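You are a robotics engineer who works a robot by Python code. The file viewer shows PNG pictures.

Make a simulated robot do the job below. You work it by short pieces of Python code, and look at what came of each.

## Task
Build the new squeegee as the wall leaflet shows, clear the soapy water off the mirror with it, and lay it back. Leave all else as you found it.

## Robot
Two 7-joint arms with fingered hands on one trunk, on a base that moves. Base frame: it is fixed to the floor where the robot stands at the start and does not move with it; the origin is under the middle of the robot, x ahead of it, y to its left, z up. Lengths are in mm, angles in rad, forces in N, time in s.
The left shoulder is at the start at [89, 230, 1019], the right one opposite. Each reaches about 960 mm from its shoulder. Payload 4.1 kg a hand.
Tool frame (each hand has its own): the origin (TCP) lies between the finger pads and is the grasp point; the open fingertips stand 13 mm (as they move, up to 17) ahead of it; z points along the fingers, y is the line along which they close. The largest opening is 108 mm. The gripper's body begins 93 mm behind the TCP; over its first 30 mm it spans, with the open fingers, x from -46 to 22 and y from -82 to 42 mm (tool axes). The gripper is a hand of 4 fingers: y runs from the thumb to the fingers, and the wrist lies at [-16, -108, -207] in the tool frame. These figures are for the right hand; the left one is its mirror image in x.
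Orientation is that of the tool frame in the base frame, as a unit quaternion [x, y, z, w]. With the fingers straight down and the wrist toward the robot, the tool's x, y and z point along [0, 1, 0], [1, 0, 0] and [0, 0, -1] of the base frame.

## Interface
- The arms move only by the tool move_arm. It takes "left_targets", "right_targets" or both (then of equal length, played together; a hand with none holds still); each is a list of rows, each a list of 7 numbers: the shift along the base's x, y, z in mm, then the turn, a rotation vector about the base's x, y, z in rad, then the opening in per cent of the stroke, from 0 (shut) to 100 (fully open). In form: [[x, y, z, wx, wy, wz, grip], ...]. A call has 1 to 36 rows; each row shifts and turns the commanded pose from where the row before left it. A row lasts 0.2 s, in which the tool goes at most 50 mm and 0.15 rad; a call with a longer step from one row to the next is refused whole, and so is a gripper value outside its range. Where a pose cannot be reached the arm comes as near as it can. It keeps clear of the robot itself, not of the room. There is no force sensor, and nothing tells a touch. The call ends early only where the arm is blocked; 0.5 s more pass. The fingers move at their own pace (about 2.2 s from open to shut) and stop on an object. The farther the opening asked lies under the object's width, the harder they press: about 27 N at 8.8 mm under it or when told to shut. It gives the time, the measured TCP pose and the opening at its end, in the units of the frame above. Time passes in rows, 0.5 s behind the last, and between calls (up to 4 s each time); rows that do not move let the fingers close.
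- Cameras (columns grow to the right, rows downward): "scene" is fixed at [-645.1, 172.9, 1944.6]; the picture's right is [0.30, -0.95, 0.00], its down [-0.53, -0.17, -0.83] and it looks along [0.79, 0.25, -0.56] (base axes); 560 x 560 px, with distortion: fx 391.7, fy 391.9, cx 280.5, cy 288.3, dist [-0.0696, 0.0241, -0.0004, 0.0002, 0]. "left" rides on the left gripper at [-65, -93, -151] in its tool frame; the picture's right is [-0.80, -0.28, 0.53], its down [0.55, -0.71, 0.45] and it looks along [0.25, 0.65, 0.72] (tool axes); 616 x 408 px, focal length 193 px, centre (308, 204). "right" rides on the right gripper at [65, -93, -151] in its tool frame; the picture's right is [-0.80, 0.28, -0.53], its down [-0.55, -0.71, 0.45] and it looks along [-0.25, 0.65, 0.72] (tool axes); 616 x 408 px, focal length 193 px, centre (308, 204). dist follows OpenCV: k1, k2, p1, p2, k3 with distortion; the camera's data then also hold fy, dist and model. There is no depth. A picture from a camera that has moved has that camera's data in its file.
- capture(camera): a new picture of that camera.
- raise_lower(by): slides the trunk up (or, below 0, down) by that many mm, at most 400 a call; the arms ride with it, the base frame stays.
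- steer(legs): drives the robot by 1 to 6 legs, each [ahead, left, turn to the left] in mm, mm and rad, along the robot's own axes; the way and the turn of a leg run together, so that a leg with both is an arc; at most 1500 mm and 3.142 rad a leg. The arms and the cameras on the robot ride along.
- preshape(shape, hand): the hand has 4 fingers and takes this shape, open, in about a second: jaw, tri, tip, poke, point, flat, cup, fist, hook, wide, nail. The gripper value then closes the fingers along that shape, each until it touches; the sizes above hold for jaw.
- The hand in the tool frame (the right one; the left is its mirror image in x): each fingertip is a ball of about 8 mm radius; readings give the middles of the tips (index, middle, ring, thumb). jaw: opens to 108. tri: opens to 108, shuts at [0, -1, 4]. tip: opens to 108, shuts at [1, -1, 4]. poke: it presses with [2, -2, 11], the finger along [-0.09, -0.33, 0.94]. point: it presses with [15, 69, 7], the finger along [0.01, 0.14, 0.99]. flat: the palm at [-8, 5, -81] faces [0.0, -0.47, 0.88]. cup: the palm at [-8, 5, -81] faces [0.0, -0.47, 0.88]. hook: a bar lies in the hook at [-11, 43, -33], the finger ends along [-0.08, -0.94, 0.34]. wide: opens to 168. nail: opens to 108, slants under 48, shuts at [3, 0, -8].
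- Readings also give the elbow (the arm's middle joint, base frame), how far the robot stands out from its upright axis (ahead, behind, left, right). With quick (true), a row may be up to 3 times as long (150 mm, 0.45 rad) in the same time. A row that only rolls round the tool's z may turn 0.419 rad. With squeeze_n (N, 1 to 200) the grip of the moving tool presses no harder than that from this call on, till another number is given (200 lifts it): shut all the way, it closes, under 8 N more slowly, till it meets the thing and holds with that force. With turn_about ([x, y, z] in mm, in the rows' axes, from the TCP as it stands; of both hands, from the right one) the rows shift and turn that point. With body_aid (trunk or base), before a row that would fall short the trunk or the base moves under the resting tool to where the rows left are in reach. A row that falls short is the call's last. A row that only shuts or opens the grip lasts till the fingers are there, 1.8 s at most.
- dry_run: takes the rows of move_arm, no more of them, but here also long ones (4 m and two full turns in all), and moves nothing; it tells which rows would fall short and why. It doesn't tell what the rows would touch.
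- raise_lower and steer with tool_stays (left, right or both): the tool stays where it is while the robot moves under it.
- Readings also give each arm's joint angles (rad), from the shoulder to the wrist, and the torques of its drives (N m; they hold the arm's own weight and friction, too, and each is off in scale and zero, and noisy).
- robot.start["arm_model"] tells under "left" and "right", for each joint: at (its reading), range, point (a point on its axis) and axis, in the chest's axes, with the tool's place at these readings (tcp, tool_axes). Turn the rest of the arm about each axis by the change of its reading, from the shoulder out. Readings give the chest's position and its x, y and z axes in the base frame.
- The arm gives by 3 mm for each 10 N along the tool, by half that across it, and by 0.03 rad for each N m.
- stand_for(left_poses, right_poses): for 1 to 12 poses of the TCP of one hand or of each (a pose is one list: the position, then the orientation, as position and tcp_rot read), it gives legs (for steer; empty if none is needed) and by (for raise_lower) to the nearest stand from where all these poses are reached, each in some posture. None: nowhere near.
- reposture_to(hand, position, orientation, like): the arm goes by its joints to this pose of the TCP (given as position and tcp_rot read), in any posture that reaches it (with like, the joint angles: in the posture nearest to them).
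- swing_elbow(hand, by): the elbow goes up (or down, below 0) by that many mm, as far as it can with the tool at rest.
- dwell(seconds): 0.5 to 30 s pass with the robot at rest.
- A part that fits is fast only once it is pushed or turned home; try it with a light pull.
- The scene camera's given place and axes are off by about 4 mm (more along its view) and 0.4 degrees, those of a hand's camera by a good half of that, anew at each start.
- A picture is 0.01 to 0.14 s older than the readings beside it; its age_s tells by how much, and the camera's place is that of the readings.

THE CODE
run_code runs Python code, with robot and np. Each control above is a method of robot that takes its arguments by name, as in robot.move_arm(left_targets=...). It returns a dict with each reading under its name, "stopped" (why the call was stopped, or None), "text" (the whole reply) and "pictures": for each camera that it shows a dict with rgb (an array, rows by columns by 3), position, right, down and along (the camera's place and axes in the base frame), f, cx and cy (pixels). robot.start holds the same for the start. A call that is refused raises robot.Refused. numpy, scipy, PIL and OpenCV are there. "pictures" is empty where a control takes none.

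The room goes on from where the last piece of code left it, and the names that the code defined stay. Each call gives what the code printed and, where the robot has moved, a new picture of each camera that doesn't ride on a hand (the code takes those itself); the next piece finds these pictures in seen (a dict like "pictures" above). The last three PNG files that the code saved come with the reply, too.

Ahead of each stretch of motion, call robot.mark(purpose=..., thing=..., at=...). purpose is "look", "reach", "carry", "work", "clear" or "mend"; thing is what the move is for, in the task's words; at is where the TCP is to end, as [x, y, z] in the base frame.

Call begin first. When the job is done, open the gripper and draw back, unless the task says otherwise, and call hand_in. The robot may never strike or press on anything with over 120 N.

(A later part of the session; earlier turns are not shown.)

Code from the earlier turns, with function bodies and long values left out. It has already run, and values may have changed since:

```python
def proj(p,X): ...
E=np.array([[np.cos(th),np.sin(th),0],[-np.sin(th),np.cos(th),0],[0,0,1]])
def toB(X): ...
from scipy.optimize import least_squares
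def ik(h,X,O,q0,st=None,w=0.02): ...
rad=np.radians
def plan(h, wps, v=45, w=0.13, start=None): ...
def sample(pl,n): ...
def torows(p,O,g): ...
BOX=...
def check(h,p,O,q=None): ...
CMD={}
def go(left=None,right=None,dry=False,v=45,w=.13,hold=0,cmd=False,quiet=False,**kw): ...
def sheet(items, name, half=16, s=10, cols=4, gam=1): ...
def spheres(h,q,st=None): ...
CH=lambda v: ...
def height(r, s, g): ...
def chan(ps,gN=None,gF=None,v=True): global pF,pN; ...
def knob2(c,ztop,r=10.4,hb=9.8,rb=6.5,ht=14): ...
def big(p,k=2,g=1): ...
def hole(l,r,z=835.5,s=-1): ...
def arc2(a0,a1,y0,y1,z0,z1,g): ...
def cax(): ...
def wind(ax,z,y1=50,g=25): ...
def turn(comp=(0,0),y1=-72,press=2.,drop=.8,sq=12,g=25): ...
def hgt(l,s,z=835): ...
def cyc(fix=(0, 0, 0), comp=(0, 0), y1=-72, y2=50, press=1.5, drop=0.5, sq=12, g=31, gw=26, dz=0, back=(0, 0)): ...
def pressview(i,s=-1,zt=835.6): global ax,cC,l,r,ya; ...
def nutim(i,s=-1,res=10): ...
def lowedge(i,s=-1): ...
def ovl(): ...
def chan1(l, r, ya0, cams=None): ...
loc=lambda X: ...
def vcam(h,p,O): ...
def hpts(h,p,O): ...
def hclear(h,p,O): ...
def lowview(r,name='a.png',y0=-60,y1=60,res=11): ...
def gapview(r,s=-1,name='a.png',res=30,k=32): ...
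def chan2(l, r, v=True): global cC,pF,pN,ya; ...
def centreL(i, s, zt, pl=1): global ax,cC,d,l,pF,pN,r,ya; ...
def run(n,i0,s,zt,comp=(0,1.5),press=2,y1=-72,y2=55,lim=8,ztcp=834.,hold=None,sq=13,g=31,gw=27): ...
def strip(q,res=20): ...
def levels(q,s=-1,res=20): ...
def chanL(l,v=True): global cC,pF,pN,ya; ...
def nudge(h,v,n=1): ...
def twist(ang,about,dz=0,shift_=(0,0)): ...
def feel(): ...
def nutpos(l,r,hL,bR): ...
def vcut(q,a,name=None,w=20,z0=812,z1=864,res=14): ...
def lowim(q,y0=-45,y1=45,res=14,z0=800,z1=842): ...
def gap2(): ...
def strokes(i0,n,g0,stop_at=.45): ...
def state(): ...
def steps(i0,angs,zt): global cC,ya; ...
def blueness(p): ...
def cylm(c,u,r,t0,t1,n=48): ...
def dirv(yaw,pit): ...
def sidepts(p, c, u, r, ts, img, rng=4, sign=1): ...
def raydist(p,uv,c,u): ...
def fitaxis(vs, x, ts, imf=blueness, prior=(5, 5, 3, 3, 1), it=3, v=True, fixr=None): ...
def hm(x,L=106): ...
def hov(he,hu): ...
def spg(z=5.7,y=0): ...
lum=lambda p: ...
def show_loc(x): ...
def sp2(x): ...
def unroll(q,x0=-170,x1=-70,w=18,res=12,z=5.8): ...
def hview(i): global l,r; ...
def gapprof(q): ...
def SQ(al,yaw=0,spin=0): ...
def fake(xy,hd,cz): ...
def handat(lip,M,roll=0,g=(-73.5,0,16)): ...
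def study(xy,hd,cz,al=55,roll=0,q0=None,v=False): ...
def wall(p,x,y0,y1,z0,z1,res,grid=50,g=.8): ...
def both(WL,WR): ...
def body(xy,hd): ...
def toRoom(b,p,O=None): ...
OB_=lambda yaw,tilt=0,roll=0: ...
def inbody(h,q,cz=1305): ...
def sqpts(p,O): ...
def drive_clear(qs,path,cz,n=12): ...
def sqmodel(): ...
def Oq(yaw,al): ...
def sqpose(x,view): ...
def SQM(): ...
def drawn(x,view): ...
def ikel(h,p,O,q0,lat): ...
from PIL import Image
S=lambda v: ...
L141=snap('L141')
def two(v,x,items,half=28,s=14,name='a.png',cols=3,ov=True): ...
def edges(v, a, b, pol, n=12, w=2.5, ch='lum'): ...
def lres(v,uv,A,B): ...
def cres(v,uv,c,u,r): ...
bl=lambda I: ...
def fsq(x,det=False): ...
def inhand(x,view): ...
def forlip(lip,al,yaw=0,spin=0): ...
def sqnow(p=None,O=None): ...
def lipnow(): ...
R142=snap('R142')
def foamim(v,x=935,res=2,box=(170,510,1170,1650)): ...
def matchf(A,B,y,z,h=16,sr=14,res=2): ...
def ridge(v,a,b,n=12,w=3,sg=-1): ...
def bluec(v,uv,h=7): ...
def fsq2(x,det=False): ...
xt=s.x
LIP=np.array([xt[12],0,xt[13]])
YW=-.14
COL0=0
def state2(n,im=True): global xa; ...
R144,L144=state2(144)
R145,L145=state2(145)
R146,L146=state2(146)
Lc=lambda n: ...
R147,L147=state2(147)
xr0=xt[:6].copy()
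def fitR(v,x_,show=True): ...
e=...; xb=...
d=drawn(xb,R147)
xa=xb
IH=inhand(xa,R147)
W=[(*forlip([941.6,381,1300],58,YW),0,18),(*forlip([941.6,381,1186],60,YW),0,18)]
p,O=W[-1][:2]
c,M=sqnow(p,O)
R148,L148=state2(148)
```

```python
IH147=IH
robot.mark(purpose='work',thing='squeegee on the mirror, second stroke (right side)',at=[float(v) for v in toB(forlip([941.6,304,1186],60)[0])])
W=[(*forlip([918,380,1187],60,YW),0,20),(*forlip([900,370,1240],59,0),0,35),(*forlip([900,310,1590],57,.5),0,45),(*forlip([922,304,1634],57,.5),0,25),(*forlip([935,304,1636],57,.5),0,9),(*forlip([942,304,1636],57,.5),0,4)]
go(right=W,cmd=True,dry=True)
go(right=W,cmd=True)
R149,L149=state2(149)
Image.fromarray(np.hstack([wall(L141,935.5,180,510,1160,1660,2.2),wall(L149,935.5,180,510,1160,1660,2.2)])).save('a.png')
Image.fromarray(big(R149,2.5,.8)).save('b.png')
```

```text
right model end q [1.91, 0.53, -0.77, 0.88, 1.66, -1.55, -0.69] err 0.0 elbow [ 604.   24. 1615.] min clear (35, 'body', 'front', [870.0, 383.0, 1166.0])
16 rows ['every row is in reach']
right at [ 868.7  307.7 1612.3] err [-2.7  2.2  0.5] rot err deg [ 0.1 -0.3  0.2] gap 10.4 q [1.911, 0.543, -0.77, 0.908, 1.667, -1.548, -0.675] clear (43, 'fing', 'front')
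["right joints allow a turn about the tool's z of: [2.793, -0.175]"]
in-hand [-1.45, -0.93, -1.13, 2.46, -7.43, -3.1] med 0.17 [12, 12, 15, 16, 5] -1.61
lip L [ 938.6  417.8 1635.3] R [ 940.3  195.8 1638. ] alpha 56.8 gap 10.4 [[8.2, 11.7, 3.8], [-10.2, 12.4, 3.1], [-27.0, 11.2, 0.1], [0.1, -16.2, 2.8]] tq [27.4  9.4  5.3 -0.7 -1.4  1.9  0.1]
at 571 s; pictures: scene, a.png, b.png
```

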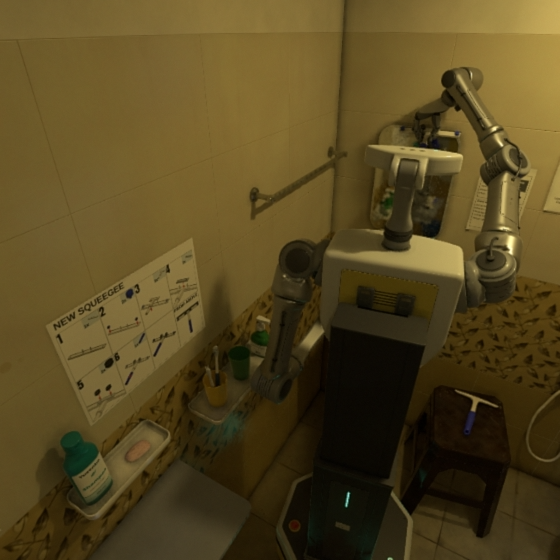

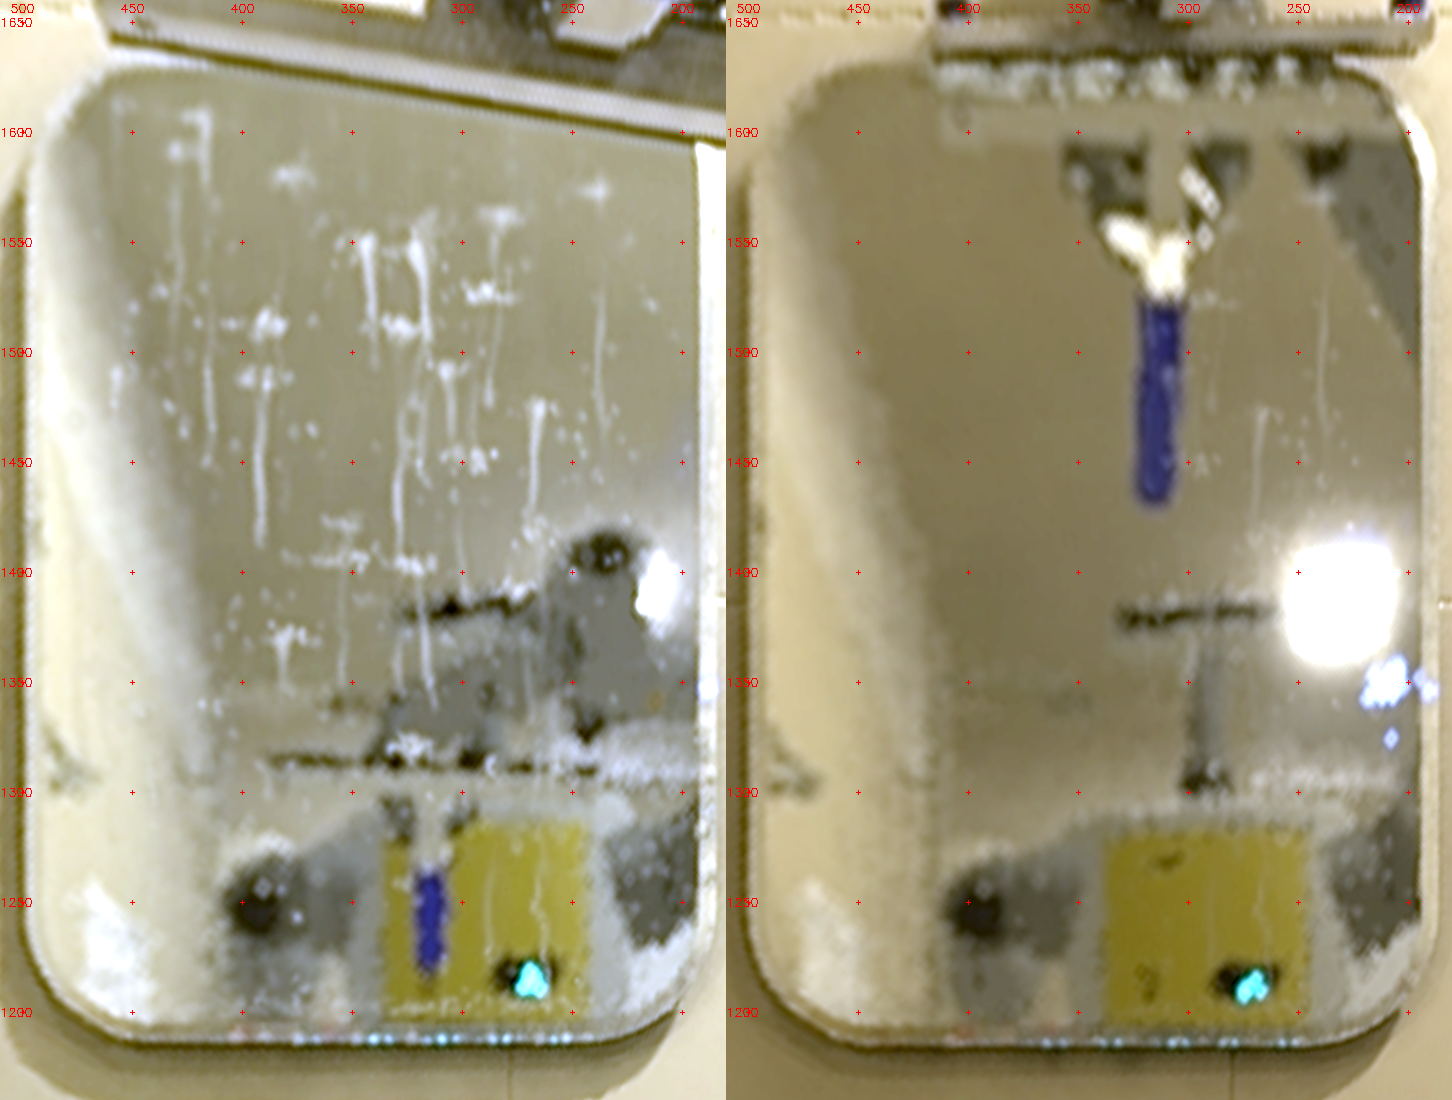

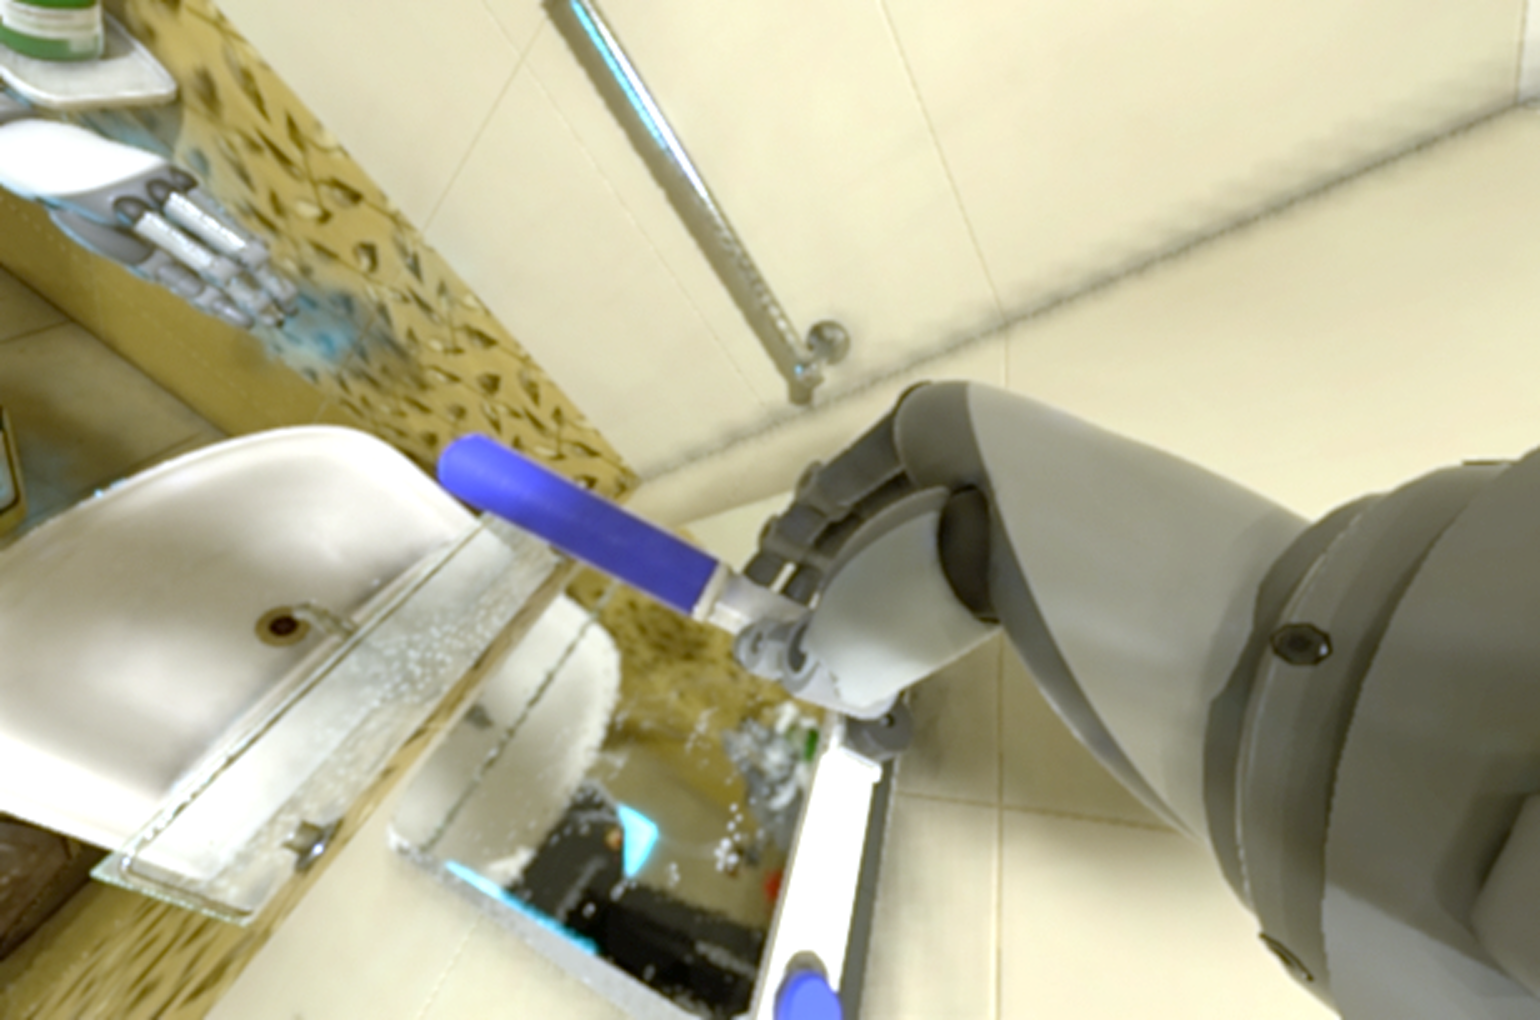

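```python
Image.fromarray(np.hstack([wall(R142,935.5,180,510,1180,1600,2.6),wall(R149,935.5,180,510,1180,1600,2.6)])).save('a.png')
Image.fromarray(np.hstack([big(R142,6,.8)[1350:2448,700:1900][::1,::1],big(R149,6,.8)[1350:2448,900:2100]])).resize((1800,824),Image.LANCZOS).save('b.png')
```

```text
at 571 s; pictures: a.png, b.png
```

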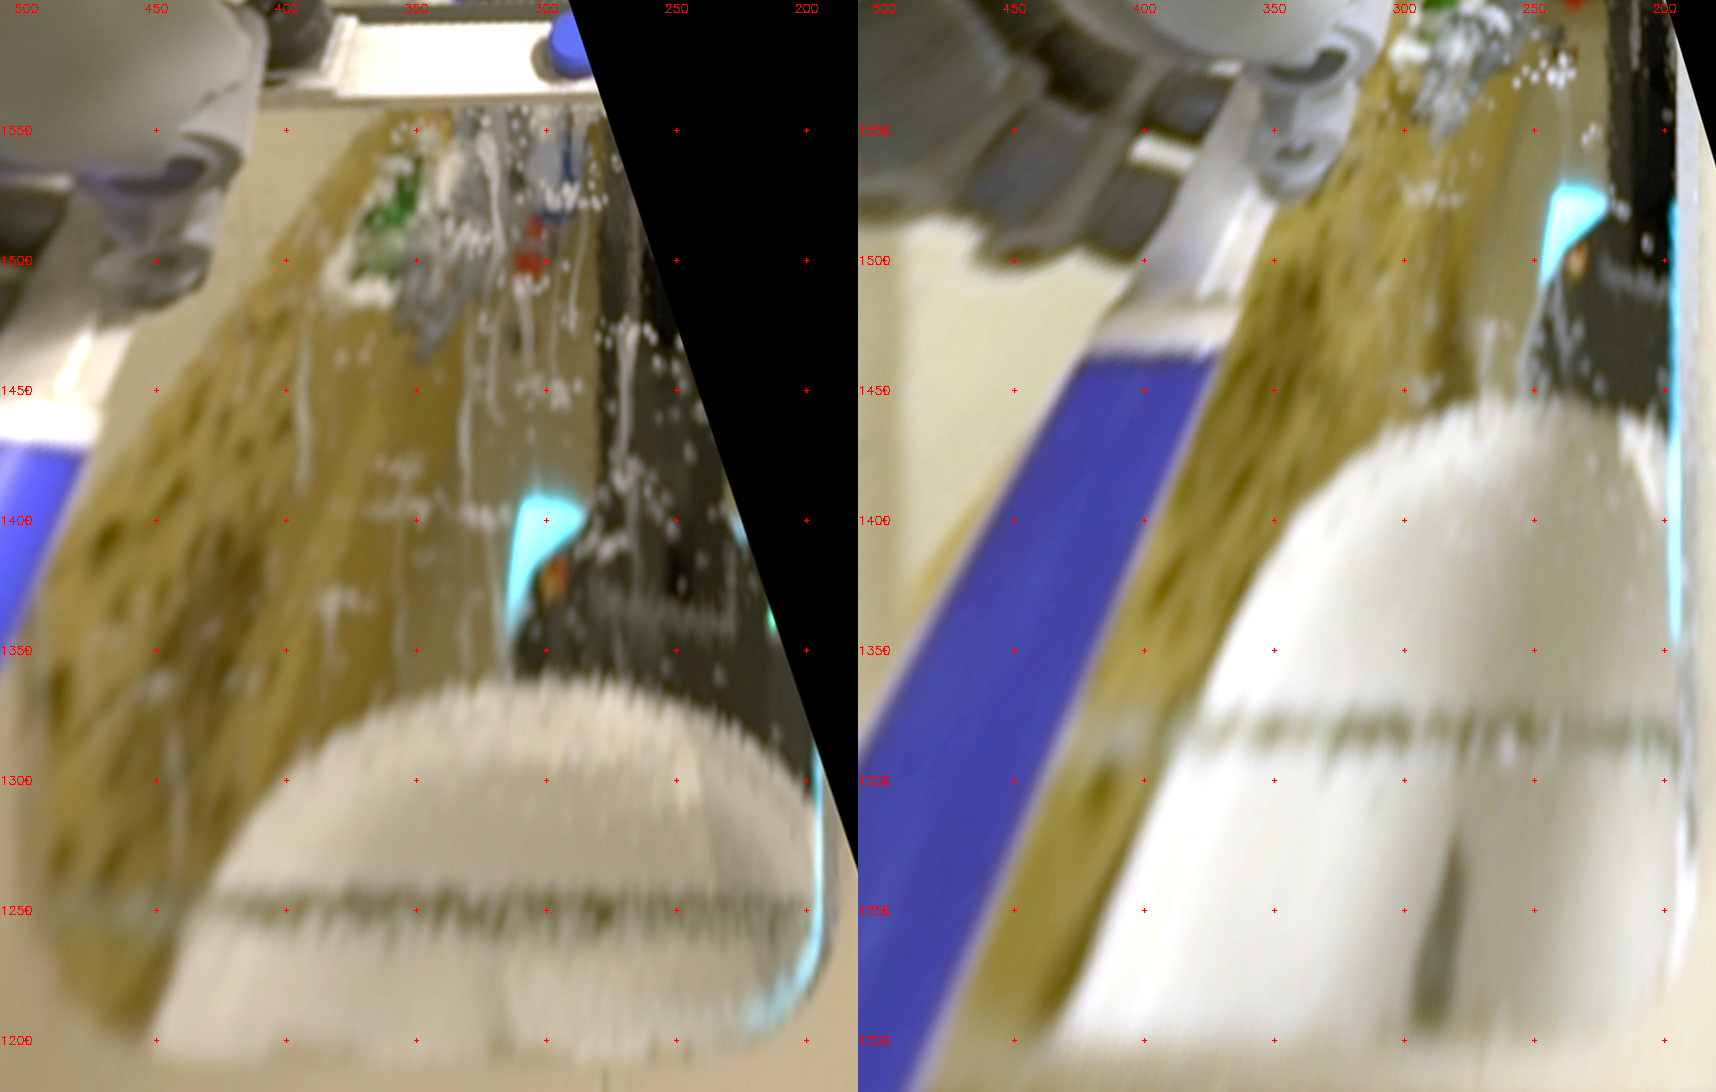

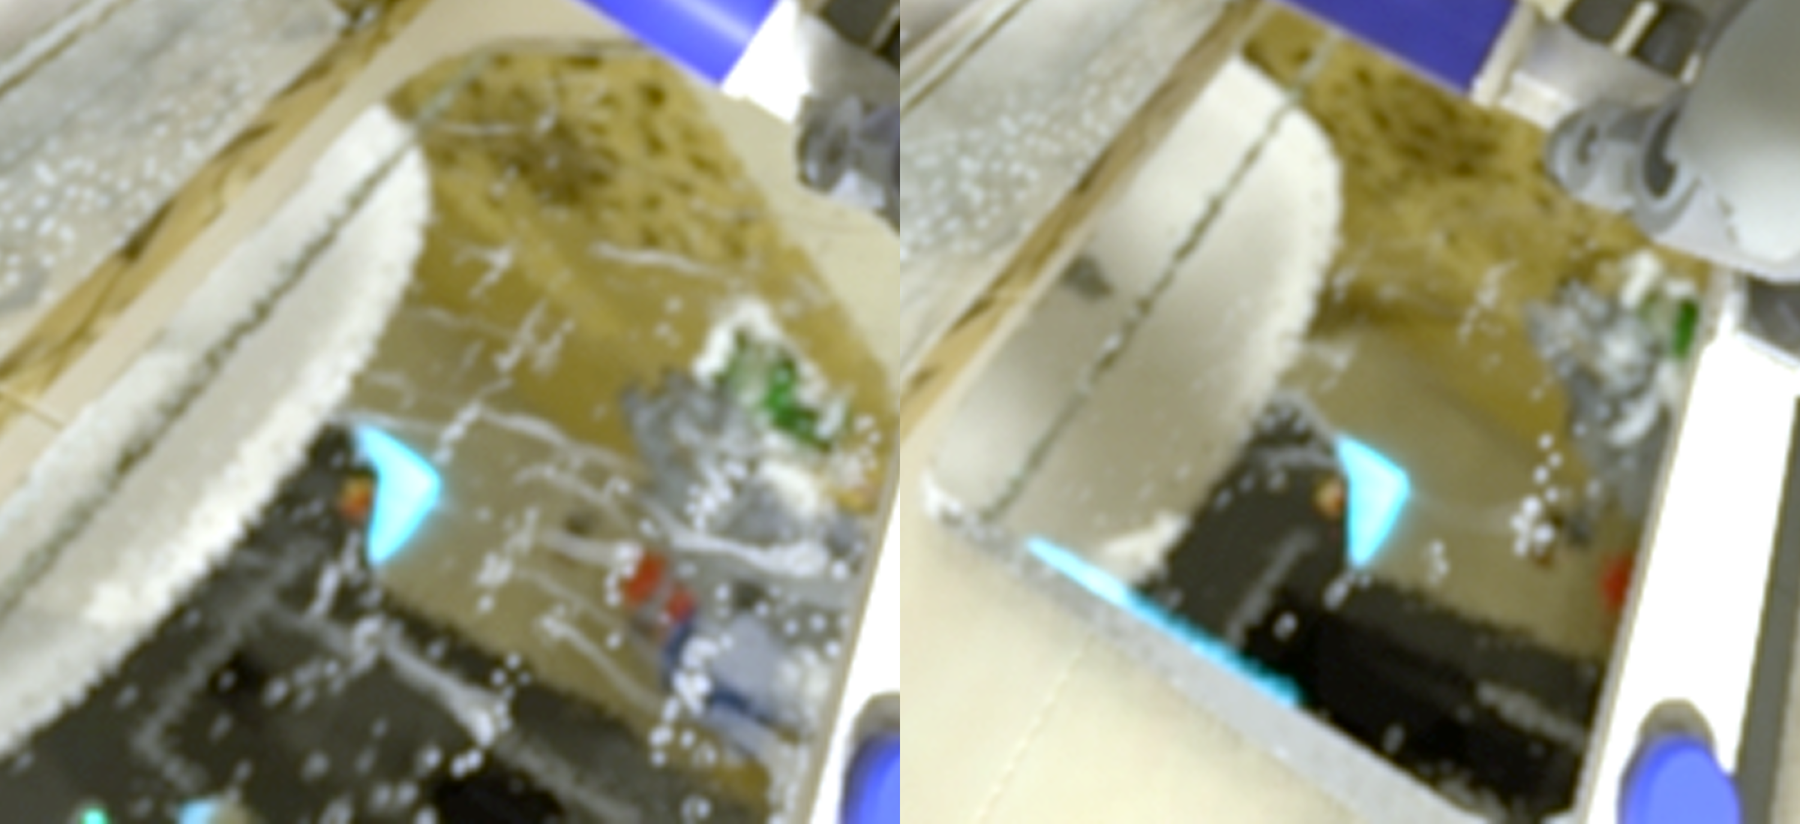

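```python
W=[(*forlip([942.6,303,1622],57,.5),0,8),(*forlip([942.4,303,1560],57,.5),0,16),(*forlip([942.2,303.5,1320],58,.5),0,18),(*forlip([942,303.5,1186],60,.5),0,18)]
p,O=W[-1][:2];c,M=sqnow(p,O);print('clear',min((round(np.linalg.norm(a-np.clip(a,*BOX['glass']))-r_)) for a,r_ in hpts('right',p,O)+[(c+M@[t,0,5.6],12) for t in(-80,-110,-140,-183)]))
go(right=W,cmd=True)
R150,L150=state2(150)
Image.fromarray(np.hstack([wall(L141,935.5,180,510,1160,1640,2.2),wall(L150,935.5,180,510,1160,1640,2.2)])).save('a.png')
Image.fromarray(big(R150,2.5,.8)).save('b.png')
```

```text
clear 20
right at [ 870.5  304.8 1166. ] err [ 0.3 -0.1  0.5] rot err deg [ 0.3 -0.4 -0.1] gap 11.0 q [1.178, 0.599, -1.007, 1.496, 1.332, -1.0, -0.534] clear (39, 'body', 'front')
["right joints allow a turn about the tool's z of: [3.491, -1.222]"]
in-hand [-1.06, -1.39, -0.65, 3.49, -12.79, -3.96] med 0.18 [12, 12, 16, 16, 5] -4.18
lip L [ 936.8  412.9 1194.6] R [ 937.8  190.9 1191.4] alpha 54.3 gap 11.0 [[8.2, 11.7, 3.8], [-10.2, 12.4, 3.1], [-27.7, 10.8, -0.2], [0.1, -16.2, 2.8]] tq [29.4  8.2  9.7  2.4 -1.1  1.3  0.2]
at 577 s; pictures: scene, a.png, b.png
```

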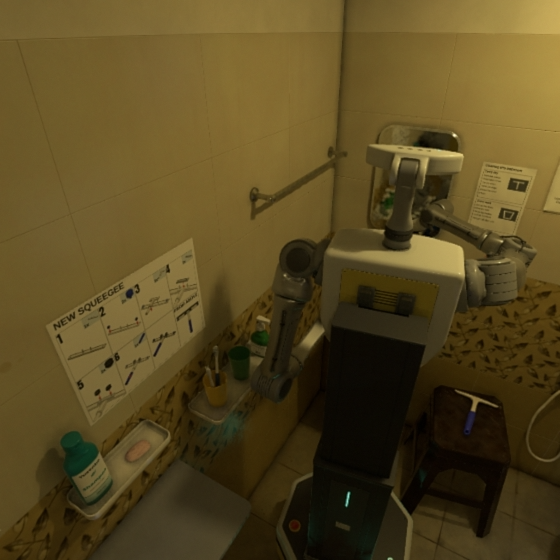

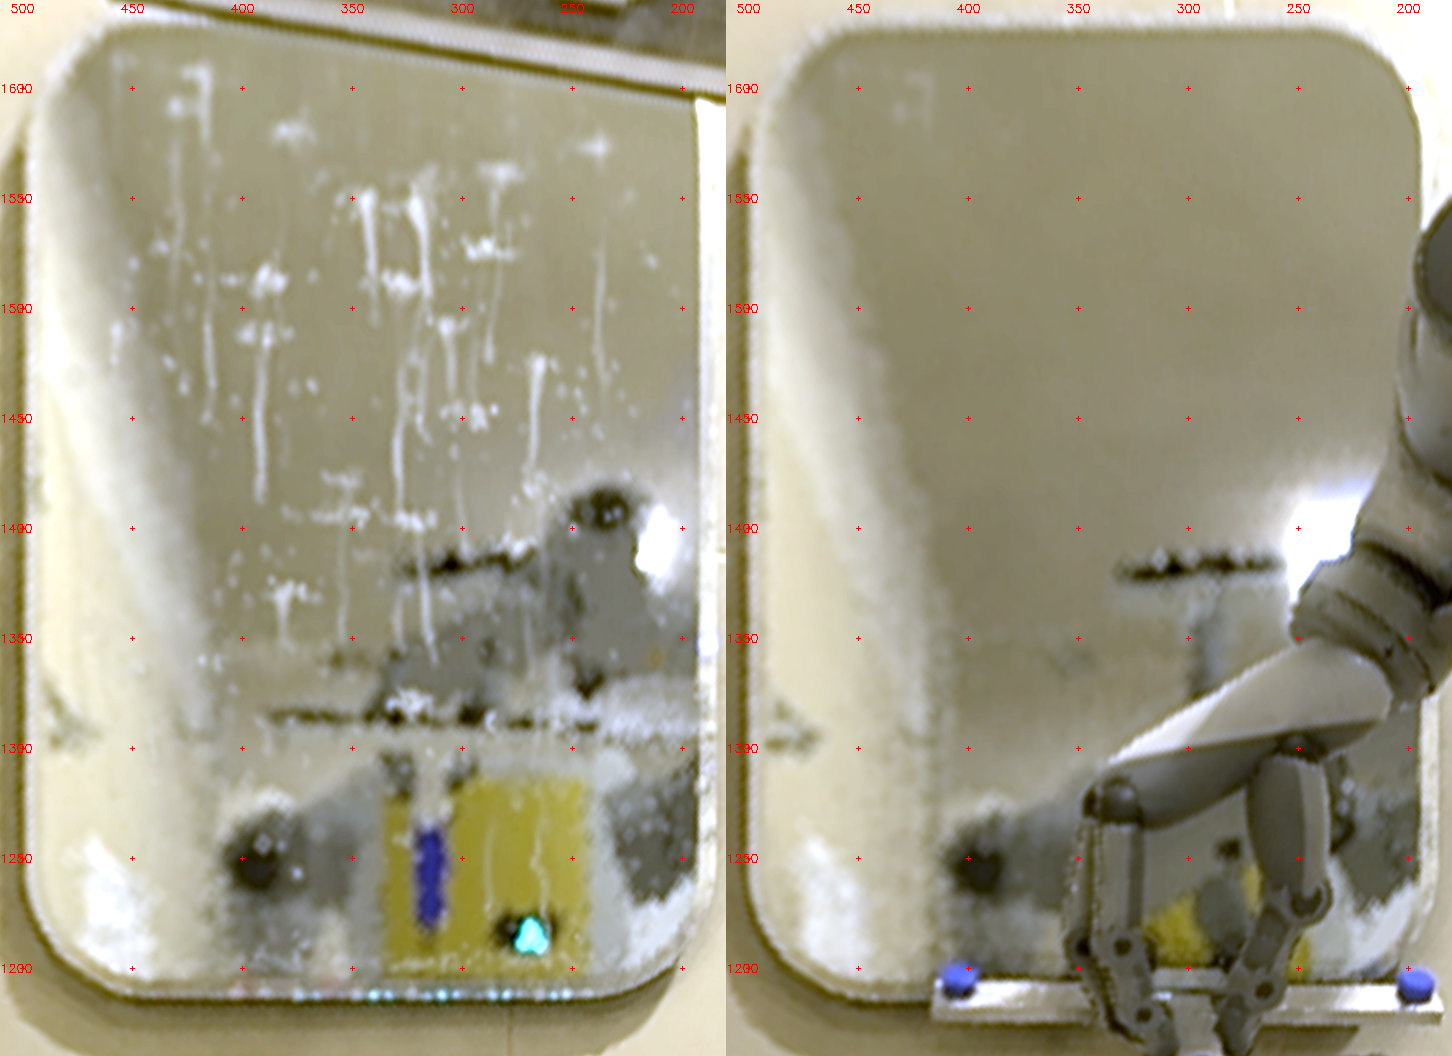

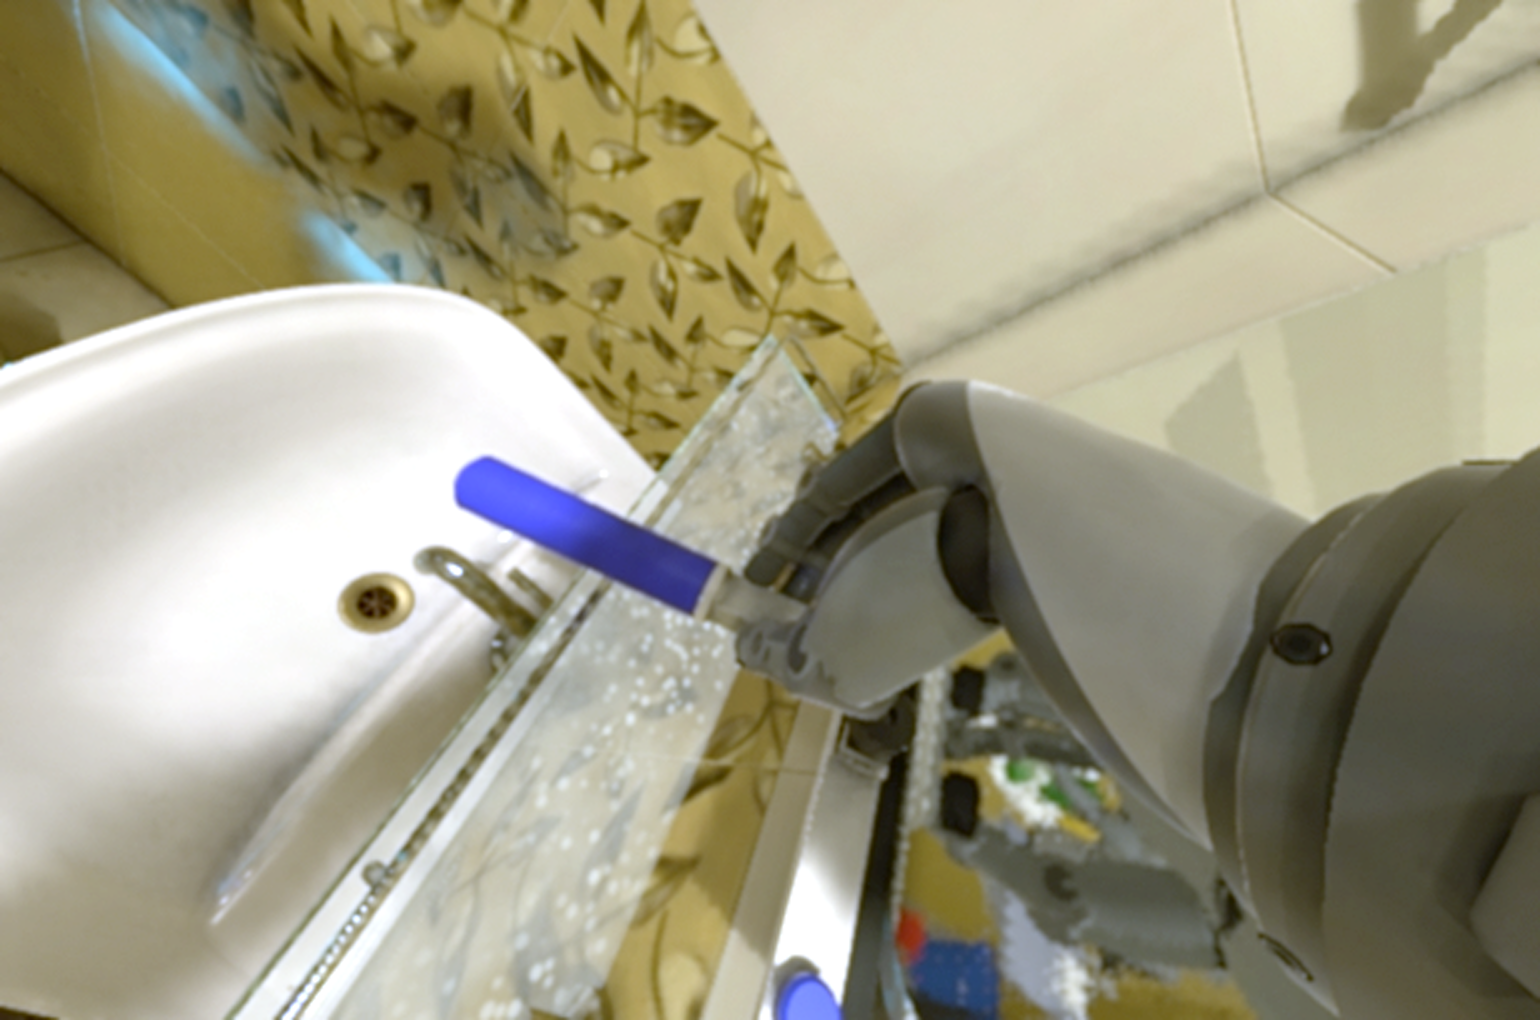

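```python
IH=inhand(xa,R150);IH150=IH;c,M=sqnow(*CMD['right']);print('commanded lip',[c+M@(LIP+[0,s_*111,0]) for s_ in(1,-1)])
W=[(*forlip([939.5,302,1182],59,.4),0,6),(*forlip([918,302,1184],60,.4),0,14),(*forlip([900,312,1240],59,.3),0,35),(*forlip([900,374,1590],58,.2),0,45),(*forlip([922,381,1633],58,.2),0,25),(*forlip([934,381,1634],58,.2),0,9),(*forlip([942,381,1634],58,.2),0,4)]
for w_ in W[:2]:
    p,O=w_[:2];c,M=sqnow(p,O);print('clear',min((round(np.linalg.norm(a-np.clip(a,*BOX['glass']))-r_)) for a,r_ in hpts('right',p,O)+[(c+M@[t,0,5.6],12) for t in np.arange(-80,-184,-10)]))
go(right=W,cmd=True,dry=True)
```

```text
commanded lip [array([ 938.8,  413.7, 1194.2]), array([ 939.4,  191.7, 1191.6])]
clear 13
clear 28
right model end q [2.08, 0.26, -0.7, 0.36, 1.58, -1.55, -0.84] err 0.164 elbow [ 556.  134. 1642.] min clear (28, 'wrist', 'front', [869.0, 304.0, 1160.0])
18 rows ['right hand would fall short: row 15, 16, 17, 18 (row 15: the arm is stretched; short by 10.0 mm and 0.0 rad; no clear posture reaches the last pose from here; it does with the base 100.0 mm ahead and 0.0 to the left; it does with the tool turned by [0.297, -0.419, 0.087] rad about the base axes; with body_aid the robot looks for a place from which the rows are in reach)']
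at 577 s; pictures: scene
```

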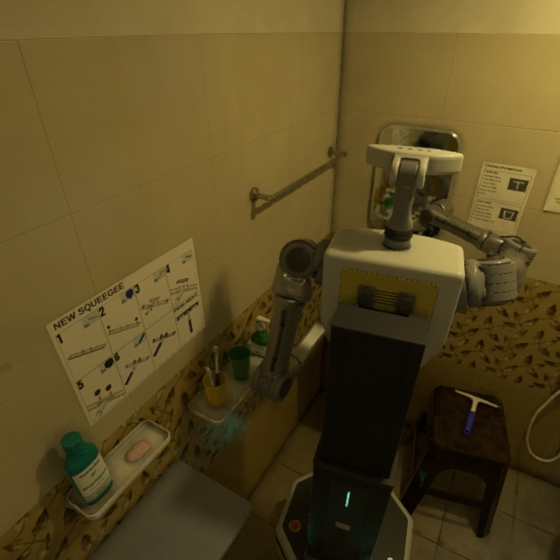

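```python
for al in(44,47,50,52,54):
    q=np.array([1.85,.5,-.85,1.1,1.5,-1.35,-.6]);p,O=forlip([942,381,1634],al,.2);q,e=ik('right',toB(p),E.T@O,q,w=.004);print(al,q.round(2).tolist(),round(e,4))
W=[(*forlip([939.5,302,1182],59,.4),0,6),(*forlip([918,302,1184],60,.4),0,14),(*forlip([900,312,1240],58,.3),0,35),(*forlip([900,374,1590],50,.2),0,45),(*forlip([922,381,1632],49,.2),0,25),(*forlip([933,381,1634],49,.2),0,9),(*forlip([942,381,1634],49,.2),0,4)]
go(right=W,cmd=True,dry=True)
```

```text
44 [1.93, 0.4, -0.84, 0.85, 1.55, -1.4, -0.69] 0.0
47 [1.97, 0.36, -0.82, 0.72, 1.58, -1.44, -0.74] 0.0
50 [2.04, 0.29, -0.79, 0.49, 1.6, -1.49, -0.84] 0.0001
52 [2.08, 0.25, -0.75, 0.36, 1.58, -1.51, -0.89] 0.0333
54 [2.08, 0.25, -0.73, 0.36, 1.58, -1.52, -0.88] 0.0767
right model end q [2.01, 0.33, -0.82, 0.59, 1.62, -1.47, -0.79] err 0.0 elbow [ 577.  108. 1627.] min clear (28, 'wrist', 'front', [869.0, 304.0, 1160.0])
18 rows ['every row is in reach']
at 577 s; pictures: scene
```

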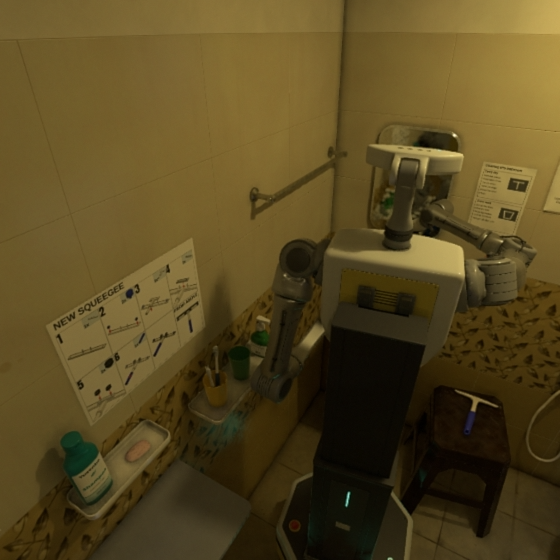

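```python
for sp in(6,9,12):
  for al in(52,55,58):
    q=np.array([1.85,.5,-.85,1.1,1.5,-1.35,-.6]);zc=1631-55*np.tan(rad(sp));p,O=forlip([942,382,zc],al,.2,sp);q,e=ik('right',toB(p),E.T@O,q,w=.004);print(sp,al,round(zc),q.round(2).tolist(),round(e,4))
```

```text
6 52 1625 [1.94, 0.37, -0.76, 0.71, 1.63, -1.42, -0.71] 0.0
6 55 1625 [2.02, 0.3, -0.71, 0.47, 1.64, -1.48, -0.82] 0.0001
6 58 1625 [2.04, 0.26, -0.62, 0.36, 1.58, -1.52, -0.85] 0.0571
9 52 1622 [1.89, 0.41, -0.74, 0.81, 1.64, -1.38, -0.66] 0.0
9 55 1622 [1.94, 0.37, -0.72, 0.67, 1.66, -1.43, -0.72] 0.0
9 58 1622 [2.03, 0.27, -0.59, 0.37, 1.59, -1.5, -0.86] 0.0076
12 52 1619 [1.85, 0.44, -0.73, 0.89, 1.64, -1.33, -0.62] 0.0
12 55 1619 [1.88, 0.41, -0.71, 0.78, 1.67, -1.38, -0.67] 0.0
12 58 1619 [1.93, 0.36, -0.68, 0.62, 1.69, -1.43, -0.73] 0.0
at 577 s; pictures: none, as the robot has not moved
```

```python
W=[(*forlip([939.5,302,1182],59,.4),0,6),(*forlip([918,302,1184],60,.4),0,14),(*forlip([900,312,1240],58,.3,1),0,35),(*forlip([900,376,1575],55,.1,11),0,45),(*forlip([922,383,1618],55,0,12),0,25),(*forlip([933,383,1620],55,0,12),0,9),(*forlip([942,383,1620],55,0,12),0,4)]
go(right=W,cmd=True,dry=True)
robot.mark(purpose='work',thing='squeegee on the mirror, last stroke (left side)',at=[float(v) for v in toB(forlip([940,382,1182],60)[0])])
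go(right=W,cmd=True)
R151,L151=state2(151)
Image.fromarray(np.hstack([wall(L141,935.5,180,510,1160,1660,2.2),wall(L151,935.5,180,510,1160,1660,2.2)])).save('a.png')
Image.fromarray(big(R151,2.5,.8)).save('b.png')
```

```text
right model end q [1.89, 0.41, -0.72, 0.78, 1.68, -1.37, -0.66] err 0.0 elbow [ 603.   66. 1596.] min clear (28, 'wrist', 'front', [869.0, 304.0, 1160.0])
18 rows ['every row is in reach']
right at [ 868.7  392.9 1593.9] err [-4.3  2.2 -0.1] rot err deg [-0.2 -0.4  0.3] gap 10.5 q [1.873, 0.419, -0.7, 0.829, 1.658, -1.375, -0.637] clear (41, 'body', 'front')
["right joints allow a turn about the tool's z of: [2.443, 0.0]"]
in-hand [-1.52, -1.56, -0.65, 3.18, -12.1, -3.8] med 0.1 [12, 12, 16, 16, 5] -3.69
lip L [ 934.8  494.8 1640.5] R [ 935.8  277.2 1596.6] alpha 56.1 gap 10.5 [[8.2, 11.7, 3.8], [-10.4, 10.6, 4.3], [-27.9, 9.7, -0.3], [0.1, -16.2, 2.8]] tq [27.7 11.9  4.7 -1.2 -2.3  3.4 -0.2]
at 581 s; pictures: scene, a.png, b.png
```

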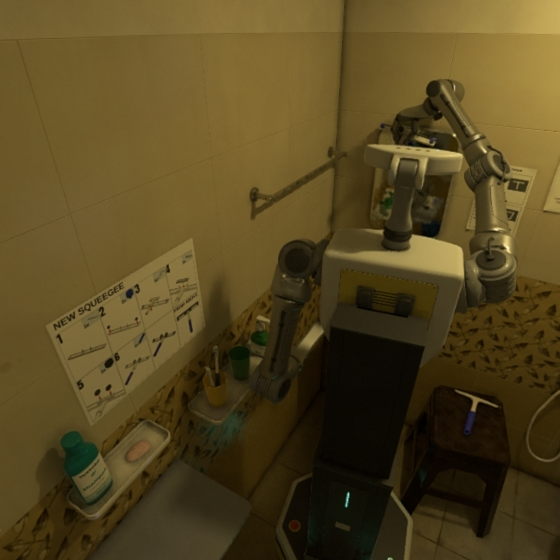

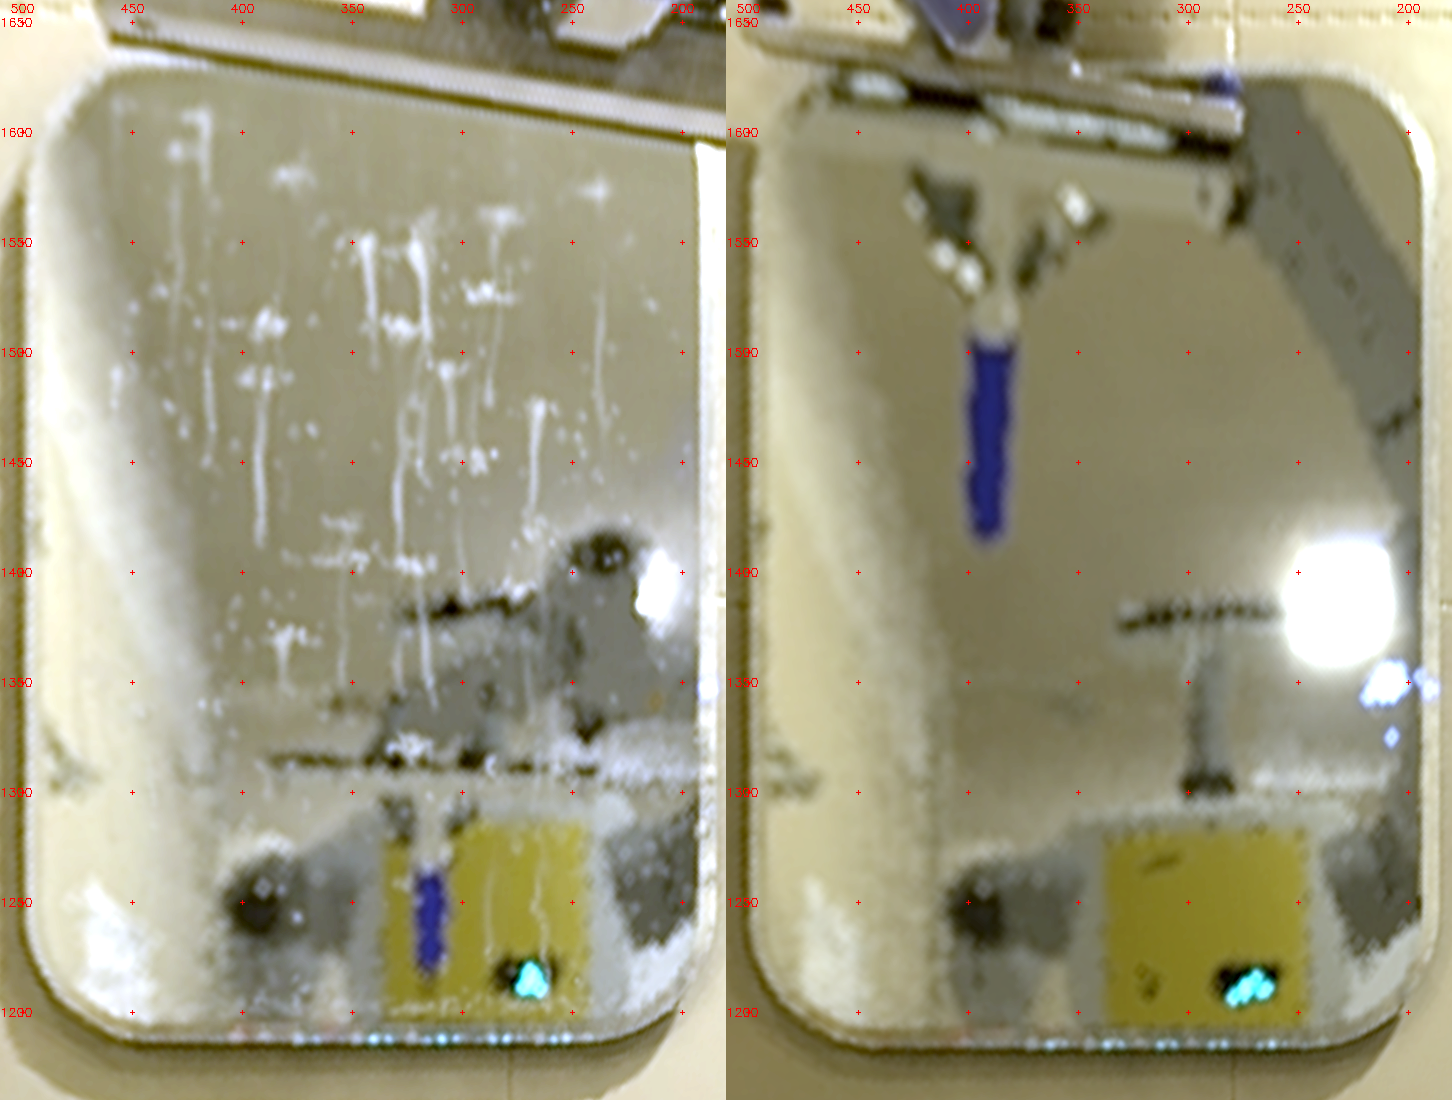

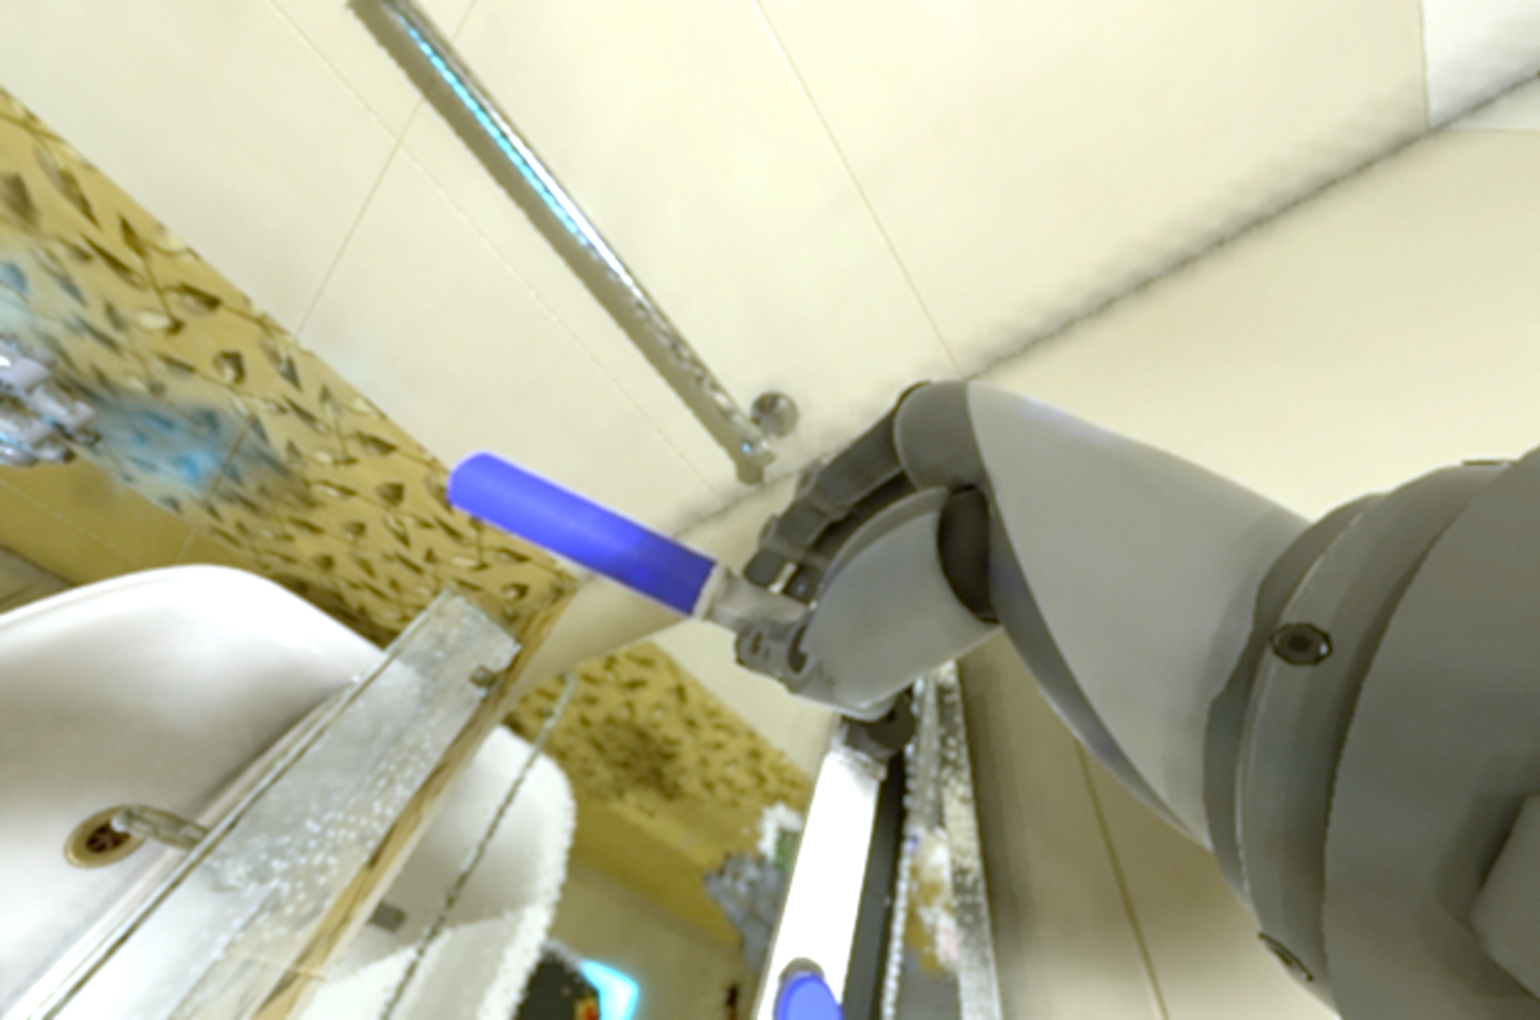

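```python
W=[(*forlip([942,383,1606],55,-.1,12),0,8),(*forlip([942,383,1550],56,-.1,11),0,15),(*forlip([941.5,382.5,1400],58,0,3),0,18),(*forlip([941,382.5,1300],60,0,0),0,18),(*forlip([940.3,382.5,1178],62,0,0),0,18)]
p,O=W[-1][:2];c,M=sqnow(p,O);print('clear',min((round(np.linalg.norm(a-np.clip(a,*BOX['glass']))-r_)) for a,r_ in hpts('right',p,O)+[(c+M@[t,0,5.6],12) for t in np.arange(-80,-184,-10)]))
q=check('right',*sample(plan('right',W,45,.13,CMD['right']),12)[:2])
print([(n,c_.round().tolist(),round(935-c_[0]-r_)) for c_,r_,n in spheres('right',q)])
print(robot.dry_run(right_targets=torows(*sample(plan('right',W,45,.13,CMD['right']),12)))['text'][:300])
```

```text
clear 17
right model end q [1.28, 0.34, -0.97, 1.12, 1.44, -1.08, -0.63] err 0.0 elbow [ 625.   27. 1353.] min clear (17, 'wrist', 'front', [869.0, 385.0, 1160.0])
[('upper', [440.0, 4.0, 1397.0], 430), ('upper', [625.0, 27.0, 1353.0], 245), ('fore', [700.0, 108.0, 1355.0], 189), ('fore', [730.0, 175.0, 1365.0], 159), ('fore', [761.0, 242.0, 1374.0], 128), ('fore', [793.0, 310.0, 1384.0], 96), ('wrist', [859.0, 279.0, 1368.0], 22), ('wrist7', [863.0, 312.0, 1324.0], 27), ('cam', [786.0, 289.0, 1300.0], 124), ('body', [865.0, 346.0, 1281.0], 30), ('body', [867.0, 391.0, 1250.0], 30), ('fing', [870.0, 413.0, 1200.0], 37)]
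every row is in reach
right fingertips at the last pose, as now bent (base frame): [[926.0, 203.0, 1152.0], [943.0, 199.0, 1155.0], [960.0, 196.0, 1162.0], [929.0, 174.0, 1155.0]]
at 581 s; pictures: scene
```

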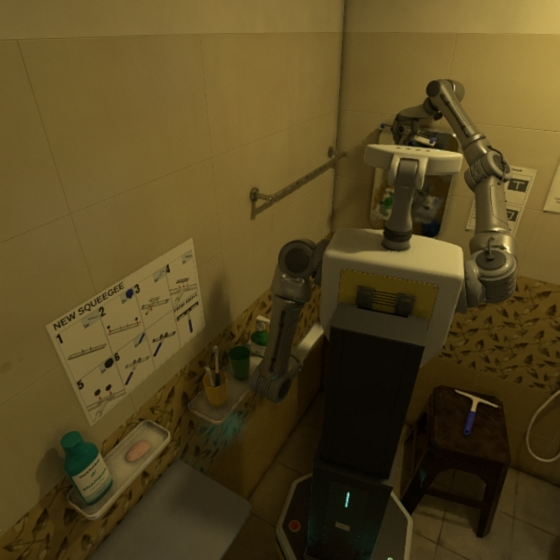

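```python
W=[(*forlip([942,383,1606],55,-.1,12),0,8),(*forlip([942,383,1550],56,-.1,11),0,15),(*forlip([941.5,382.5,1400],57,0,3),0,18),(*forlip([941,382.5,1300],58,0,0),0,18),(*forlip([940.3,382.5,1180],59.5,0,0),0,18)]
go(right=W,cmd=True)
R152,L152=state2(152)
Image.fromarray(np.hstack([wall(L141,935.5,180,510,1160,1660,2.2),wall(L152,935.5,180,510,1160,1660,2.2)])).save('a.png')
Image.fromarray(big(R152,2.5,.8)).save('b.png')
```

```text
right at [ 870.5  382.5 1158.8] err [ 1.1 -2.1  0.3] rot err deg [ 0.1 -0.4 -0.3] gap 10.3 q [1.264, 0.386, -1.009, 1.23, 1.37, -1.038, -0.557] clear (30, 'wrist', 'front')
["right joints allow a turn about the tool's z of: [2.793, -0.524]"]
in-hand [-0.62, -1.37, -1.01, 3.34, -11.54, -3.92] med 0.09 [12, 12, 16, 16, 5] -4.36
lip L [ 943.3  490.5 1178.2] R [ 941.7  268.5 1178.3] alpha 60.3 gap 10.3 [[8.2, 11.7, 3.8], [-10.8, 12.3, 4.5], [-28.6, 10.8, -0.5], [0.1, -16.2, 2.8]] tq [30.2  6.2  8.6  4.6 -0.6  1.1  0.2]
at 586 s; pictures: scene, a.png, b.png
```

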